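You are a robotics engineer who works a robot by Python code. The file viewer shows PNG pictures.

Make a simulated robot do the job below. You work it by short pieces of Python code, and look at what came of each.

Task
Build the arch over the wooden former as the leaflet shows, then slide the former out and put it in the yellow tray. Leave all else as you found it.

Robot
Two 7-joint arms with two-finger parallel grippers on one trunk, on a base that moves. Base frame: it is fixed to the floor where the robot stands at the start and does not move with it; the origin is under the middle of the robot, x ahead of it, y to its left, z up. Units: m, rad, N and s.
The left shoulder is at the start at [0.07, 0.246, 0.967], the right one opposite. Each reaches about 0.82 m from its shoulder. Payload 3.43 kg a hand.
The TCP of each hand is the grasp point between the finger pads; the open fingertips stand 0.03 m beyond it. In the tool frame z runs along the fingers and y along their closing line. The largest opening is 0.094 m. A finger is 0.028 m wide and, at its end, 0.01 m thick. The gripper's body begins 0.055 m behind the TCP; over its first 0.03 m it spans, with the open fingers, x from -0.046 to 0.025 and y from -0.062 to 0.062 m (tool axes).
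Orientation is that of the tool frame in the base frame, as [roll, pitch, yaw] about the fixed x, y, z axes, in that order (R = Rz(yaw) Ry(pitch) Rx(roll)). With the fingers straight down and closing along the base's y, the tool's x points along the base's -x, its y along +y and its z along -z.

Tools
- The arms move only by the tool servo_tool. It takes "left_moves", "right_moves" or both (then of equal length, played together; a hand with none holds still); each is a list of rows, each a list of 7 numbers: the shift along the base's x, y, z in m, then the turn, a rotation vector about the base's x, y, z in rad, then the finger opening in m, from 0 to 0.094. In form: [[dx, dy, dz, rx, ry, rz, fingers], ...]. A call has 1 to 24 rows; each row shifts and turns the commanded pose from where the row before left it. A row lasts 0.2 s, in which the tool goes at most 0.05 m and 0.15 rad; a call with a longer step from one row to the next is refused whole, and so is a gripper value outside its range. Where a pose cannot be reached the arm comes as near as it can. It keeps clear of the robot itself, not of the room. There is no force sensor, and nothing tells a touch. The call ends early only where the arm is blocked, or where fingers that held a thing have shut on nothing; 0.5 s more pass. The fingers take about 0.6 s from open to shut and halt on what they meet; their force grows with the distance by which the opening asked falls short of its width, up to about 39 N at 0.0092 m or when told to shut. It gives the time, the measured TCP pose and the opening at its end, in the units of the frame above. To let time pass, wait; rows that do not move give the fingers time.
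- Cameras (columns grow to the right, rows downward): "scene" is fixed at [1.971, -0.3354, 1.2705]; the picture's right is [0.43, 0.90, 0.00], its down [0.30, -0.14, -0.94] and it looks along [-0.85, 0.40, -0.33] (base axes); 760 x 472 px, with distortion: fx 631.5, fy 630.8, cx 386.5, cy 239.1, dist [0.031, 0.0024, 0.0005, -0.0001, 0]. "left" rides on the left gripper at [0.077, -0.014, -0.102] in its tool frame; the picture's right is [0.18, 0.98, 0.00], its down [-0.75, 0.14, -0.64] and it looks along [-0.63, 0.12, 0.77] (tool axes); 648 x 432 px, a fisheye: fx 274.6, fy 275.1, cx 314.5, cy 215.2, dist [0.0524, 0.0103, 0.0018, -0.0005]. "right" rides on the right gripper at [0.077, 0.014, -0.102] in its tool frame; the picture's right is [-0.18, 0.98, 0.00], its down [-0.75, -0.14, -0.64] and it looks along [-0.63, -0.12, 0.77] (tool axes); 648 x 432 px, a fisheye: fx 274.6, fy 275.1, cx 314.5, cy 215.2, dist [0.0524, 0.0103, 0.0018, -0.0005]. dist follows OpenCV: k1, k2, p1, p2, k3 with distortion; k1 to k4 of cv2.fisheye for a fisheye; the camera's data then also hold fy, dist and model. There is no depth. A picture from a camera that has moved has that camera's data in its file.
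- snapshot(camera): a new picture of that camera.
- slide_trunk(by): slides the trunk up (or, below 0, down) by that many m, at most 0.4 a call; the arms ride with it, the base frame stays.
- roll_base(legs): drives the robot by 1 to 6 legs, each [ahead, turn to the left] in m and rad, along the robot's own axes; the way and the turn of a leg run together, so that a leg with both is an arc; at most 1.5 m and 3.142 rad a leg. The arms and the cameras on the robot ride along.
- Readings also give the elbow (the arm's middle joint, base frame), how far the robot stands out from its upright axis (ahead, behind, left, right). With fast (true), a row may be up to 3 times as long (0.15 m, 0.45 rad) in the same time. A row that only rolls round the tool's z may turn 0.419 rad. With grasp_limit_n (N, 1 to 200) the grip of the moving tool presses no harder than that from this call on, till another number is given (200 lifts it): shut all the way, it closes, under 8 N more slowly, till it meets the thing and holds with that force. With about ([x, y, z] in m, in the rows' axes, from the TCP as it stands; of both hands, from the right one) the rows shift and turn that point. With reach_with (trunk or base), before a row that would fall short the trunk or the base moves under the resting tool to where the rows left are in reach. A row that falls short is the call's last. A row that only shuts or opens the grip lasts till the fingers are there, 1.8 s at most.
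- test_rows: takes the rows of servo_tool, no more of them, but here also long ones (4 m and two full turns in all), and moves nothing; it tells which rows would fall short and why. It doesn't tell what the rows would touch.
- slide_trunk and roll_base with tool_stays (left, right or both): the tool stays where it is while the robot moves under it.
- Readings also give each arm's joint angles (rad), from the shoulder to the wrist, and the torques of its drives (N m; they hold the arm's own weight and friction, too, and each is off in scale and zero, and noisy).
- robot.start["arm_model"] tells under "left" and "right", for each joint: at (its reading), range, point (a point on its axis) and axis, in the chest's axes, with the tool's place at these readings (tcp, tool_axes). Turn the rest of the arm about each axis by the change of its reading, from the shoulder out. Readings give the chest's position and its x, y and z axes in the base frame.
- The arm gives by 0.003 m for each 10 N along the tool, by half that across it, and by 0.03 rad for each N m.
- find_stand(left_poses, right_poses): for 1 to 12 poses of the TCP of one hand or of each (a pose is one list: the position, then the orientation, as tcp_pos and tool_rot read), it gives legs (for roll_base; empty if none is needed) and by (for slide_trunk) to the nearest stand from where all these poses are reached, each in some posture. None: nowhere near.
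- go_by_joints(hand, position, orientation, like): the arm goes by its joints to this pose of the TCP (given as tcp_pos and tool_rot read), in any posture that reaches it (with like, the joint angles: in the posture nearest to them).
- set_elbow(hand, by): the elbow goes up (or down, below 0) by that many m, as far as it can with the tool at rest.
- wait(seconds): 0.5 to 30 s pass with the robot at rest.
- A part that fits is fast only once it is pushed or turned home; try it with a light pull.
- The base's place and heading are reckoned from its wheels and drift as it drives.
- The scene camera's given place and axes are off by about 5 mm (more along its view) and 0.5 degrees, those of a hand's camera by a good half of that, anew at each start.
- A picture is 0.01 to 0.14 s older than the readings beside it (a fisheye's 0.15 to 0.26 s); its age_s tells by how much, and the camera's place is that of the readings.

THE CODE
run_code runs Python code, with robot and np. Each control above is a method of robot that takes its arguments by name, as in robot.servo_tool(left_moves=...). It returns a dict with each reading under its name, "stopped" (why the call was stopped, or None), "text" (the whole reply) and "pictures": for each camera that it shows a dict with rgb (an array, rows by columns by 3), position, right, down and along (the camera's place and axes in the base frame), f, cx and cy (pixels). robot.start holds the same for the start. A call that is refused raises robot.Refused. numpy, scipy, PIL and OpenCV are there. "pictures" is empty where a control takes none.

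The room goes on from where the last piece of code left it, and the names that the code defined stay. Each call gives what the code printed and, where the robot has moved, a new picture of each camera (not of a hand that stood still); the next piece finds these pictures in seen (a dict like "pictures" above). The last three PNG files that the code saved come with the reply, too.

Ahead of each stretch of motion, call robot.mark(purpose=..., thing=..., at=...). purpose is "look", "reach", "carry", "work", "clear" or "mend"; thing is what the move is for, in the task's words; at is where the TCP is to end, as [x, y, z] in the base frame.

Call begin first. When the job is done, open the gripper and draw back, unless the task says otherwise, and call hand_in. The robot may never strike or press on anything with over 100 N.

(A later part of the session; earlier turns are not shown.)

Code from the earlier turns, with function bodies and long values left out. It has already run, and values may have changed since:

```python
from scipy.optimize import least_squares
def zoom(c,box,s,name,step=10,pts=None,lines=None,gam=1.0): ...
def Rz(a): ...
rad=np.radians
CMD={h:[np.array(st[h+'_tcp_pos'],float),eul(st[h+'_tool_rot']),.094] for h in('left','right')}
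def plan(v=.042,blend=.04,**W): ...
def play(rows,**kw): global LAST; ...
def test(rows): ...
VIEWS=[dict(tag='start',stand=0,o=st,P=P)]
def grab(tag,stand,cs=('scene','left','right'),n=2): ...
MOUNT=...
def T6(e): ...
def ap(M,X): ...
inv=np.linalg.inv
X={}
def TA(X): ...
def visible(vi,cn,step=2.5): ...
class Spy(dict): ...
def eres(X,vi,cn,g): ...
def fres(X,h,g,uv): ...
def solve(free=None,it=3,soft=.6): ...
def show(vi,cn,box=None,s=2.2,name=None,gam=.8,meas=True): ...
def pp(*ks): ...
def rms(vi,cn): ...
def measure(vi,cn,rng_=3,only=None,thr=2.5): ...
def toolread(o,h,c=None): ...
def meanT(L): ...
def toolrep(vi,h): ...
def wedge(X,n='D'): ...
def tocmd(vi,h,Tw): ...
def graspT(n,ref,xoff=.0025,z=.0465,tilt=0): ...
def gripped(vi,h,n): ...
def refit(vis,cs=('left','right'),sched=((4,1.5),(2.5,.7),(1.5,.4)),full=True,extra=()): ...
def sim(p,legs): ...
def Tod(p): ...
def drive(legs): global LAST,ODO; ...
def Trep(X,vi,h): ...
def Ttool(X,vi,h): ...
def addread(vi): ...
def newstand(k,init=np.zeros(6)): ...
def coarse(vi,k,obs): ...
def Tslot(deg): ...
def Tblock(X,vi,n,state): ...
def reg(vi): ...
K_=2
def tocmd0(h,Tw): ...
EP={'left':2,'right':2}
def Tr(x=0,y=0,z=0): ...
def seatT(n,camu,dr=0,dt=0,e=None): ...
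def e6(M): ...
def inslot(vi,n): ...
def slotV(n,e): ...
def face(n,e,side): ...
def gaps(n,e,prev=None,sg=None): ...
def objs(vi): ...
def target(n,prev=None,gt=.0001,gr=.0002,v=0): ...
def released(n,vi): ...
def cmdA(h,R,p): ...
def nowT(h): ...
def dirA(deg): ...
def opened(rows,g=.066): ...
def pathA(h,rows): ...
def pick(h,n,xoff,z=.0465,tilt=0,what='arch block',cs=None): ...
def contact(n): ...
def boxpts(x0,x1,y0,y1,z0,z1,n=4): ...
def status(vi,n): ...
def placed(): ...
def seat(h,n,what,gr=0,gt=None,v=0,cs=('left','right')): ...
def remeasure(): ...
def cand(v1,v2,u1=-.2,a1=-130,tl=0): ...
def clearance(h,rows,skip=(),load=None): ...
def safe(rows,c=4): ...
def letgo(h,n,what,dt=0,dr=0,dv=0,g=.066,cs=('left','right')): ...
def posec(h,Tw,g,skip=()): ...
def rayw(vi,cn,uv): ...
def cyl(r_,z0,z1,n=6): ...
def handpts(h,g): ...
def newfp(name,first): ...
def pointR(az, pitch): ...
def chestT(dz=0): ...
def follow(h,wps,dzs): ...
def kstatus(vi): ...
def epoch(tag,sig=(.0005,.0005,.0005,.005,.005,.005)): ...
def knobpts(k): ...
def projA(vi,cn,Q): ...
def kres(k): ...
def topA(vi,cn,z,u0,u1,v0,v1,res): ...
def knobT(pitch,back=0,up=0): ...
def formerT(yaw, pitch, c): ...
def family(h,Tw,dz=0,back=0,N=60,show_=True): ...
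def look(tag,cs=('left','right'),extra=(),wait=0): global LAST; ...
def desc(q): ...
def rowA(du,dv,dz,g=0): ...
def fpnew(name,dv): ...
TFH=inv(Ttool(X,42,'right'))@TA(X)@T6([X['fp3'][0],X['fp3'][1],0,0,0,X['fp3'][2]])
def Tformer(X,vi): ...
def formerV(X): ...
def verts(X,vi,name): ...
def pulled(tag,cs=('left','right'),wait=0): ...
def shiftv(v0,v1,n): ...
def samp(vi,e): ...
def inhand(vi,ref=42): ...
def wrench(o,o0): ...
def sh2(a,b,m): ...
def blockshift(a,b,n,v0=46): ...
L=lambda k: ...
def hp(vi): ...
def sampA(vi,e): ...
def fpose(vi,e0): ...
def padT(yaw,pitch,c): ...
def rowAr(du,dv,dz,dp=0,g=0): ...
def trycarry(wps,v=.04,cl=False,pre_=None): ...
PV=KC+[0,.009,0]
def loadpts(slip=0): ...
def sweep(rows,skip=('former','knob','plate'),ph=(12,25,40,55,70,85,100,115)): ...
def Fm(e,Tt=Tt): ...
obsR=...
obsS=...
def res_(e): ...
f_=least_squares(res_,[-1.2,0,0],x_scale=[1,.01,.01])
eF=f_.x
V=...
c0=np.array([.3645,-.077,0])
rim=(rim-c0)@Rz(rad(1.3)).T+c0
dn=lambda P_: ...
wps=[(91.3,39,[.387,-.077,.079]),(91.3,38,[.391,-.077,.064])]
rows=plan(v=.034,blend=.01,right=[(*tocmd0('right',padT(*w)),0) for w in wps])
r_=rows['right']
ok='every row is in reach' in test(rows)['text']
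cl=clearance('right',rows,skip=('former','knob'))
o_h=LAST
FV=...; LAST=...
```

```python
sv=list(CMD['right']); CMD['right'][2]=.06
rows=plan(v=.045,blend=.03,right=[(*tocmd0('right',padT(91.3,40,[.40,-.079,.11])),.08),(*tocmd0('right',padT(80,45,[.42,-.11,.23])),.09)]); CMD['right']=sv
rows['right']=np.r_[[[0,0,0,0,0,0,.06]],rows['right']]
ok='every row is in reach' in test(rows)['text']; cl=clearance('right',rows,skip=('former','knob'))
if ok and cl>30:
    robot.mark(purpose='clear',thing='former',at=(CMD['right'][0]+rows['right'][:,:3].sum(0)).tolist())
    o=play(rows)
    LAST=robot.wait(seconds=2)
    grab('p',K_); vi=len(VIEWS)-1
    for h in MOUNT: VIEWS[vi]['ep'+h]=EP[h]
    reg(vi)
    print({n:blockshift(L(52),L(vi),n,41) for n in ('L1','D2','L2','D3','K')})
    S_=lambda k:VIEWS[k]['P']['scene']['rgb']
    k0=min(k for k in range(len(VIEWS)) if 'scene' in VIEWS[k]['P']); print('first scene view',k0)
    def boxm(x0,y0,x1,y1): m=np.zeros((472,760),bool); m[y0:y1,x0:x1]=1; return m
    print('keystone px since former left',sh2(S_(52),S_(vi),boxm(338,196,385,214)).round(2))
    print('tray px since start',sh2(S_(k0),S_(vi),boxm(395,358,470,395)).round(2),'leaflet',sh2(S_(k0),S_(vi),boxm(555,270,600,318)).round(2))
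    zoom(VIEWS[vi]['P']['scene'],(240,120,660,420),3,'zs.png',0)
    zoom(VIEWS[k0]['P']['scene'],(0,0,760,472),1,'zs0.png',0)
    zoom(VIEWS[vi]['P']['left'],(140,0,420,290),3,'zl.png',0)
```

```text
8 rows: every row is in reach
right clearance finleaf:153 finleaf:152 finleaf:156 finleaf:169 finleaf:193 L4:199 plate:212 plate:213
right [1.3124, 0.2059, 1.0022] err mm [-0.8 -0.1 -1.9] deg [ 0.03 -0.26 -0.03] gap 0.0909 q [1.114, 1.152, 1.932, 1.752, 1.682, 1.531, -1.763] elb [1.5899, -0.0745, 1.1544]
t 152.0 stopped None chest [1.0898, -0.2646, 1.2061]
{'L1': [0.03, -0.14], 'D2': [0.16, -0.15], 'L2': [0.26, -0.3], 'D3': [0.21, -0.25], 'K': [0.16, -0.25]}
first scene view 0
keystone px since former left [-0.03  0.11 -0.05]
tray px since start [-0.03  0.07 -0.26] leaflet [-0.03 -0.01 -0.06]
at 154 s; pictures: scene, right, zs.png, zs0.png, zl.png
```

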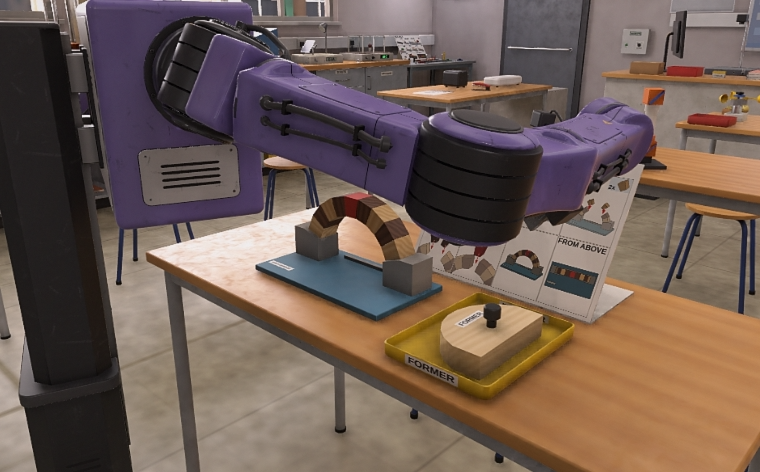

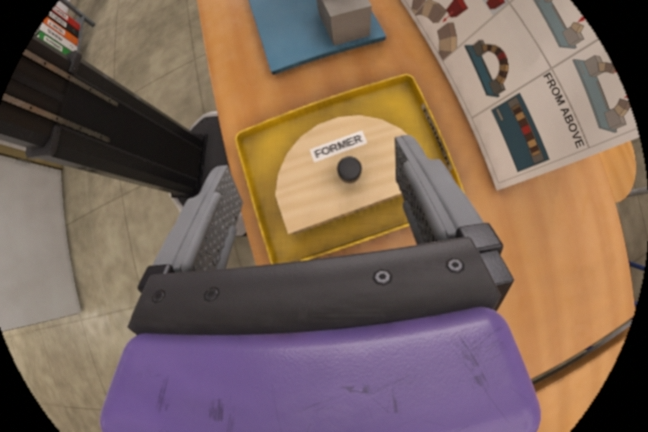

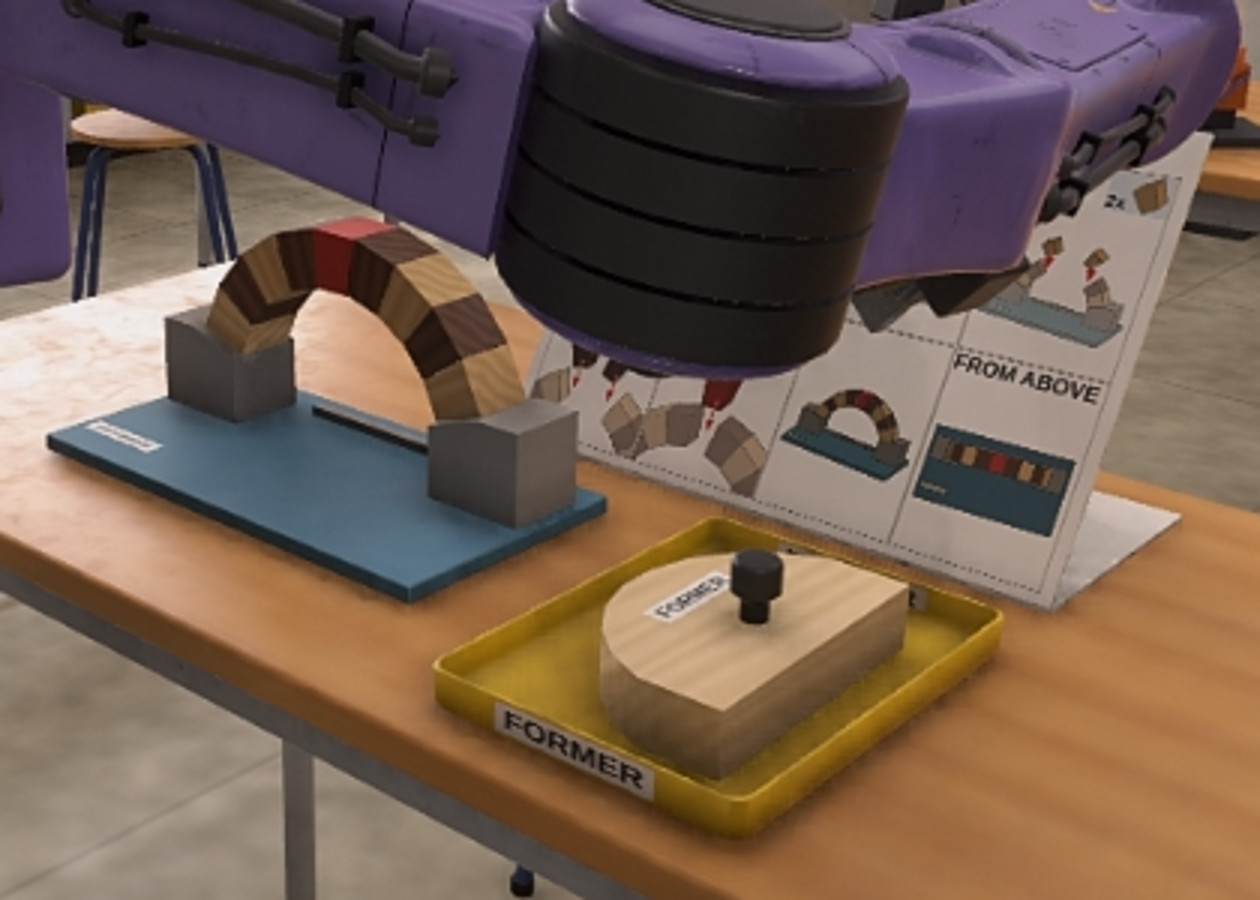

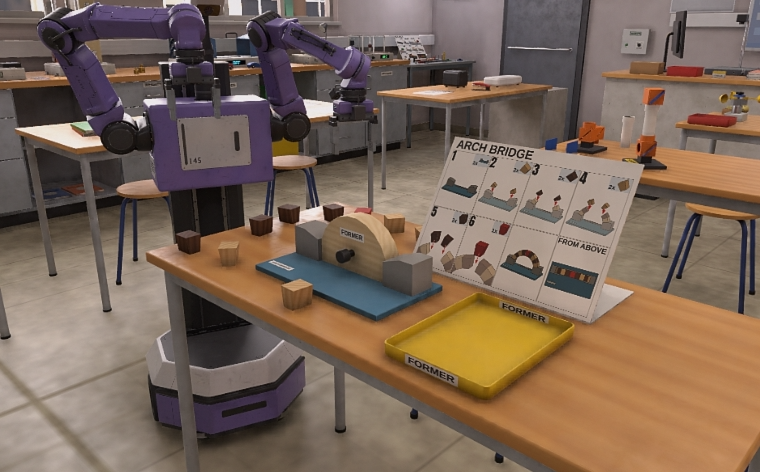

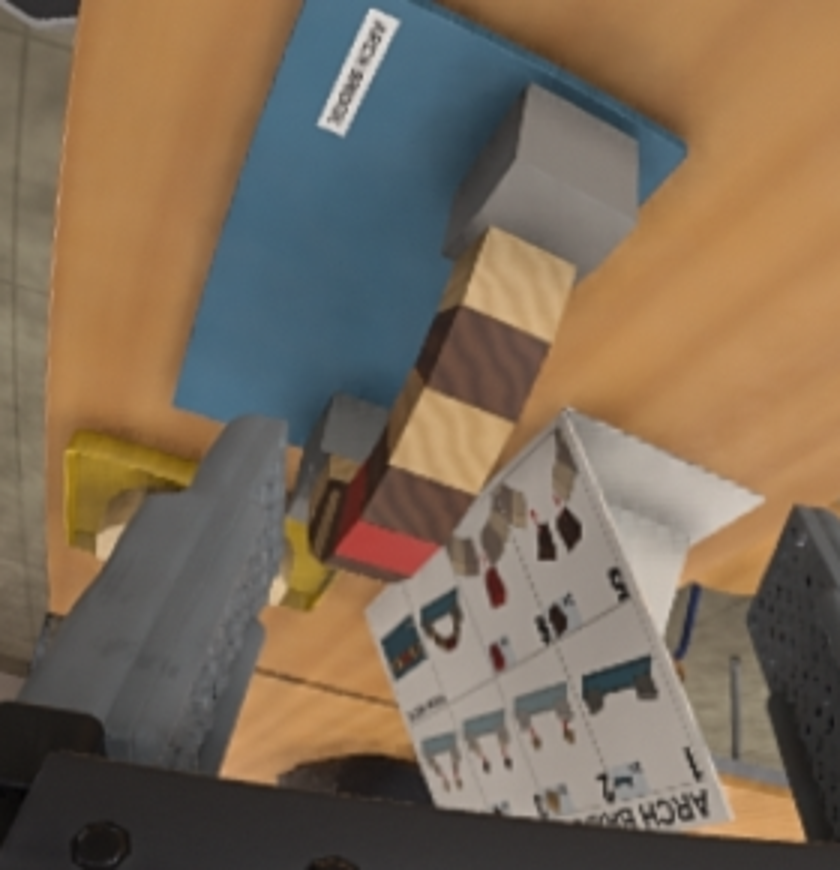

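Request:
hand_in()

```text
Handed in.
```

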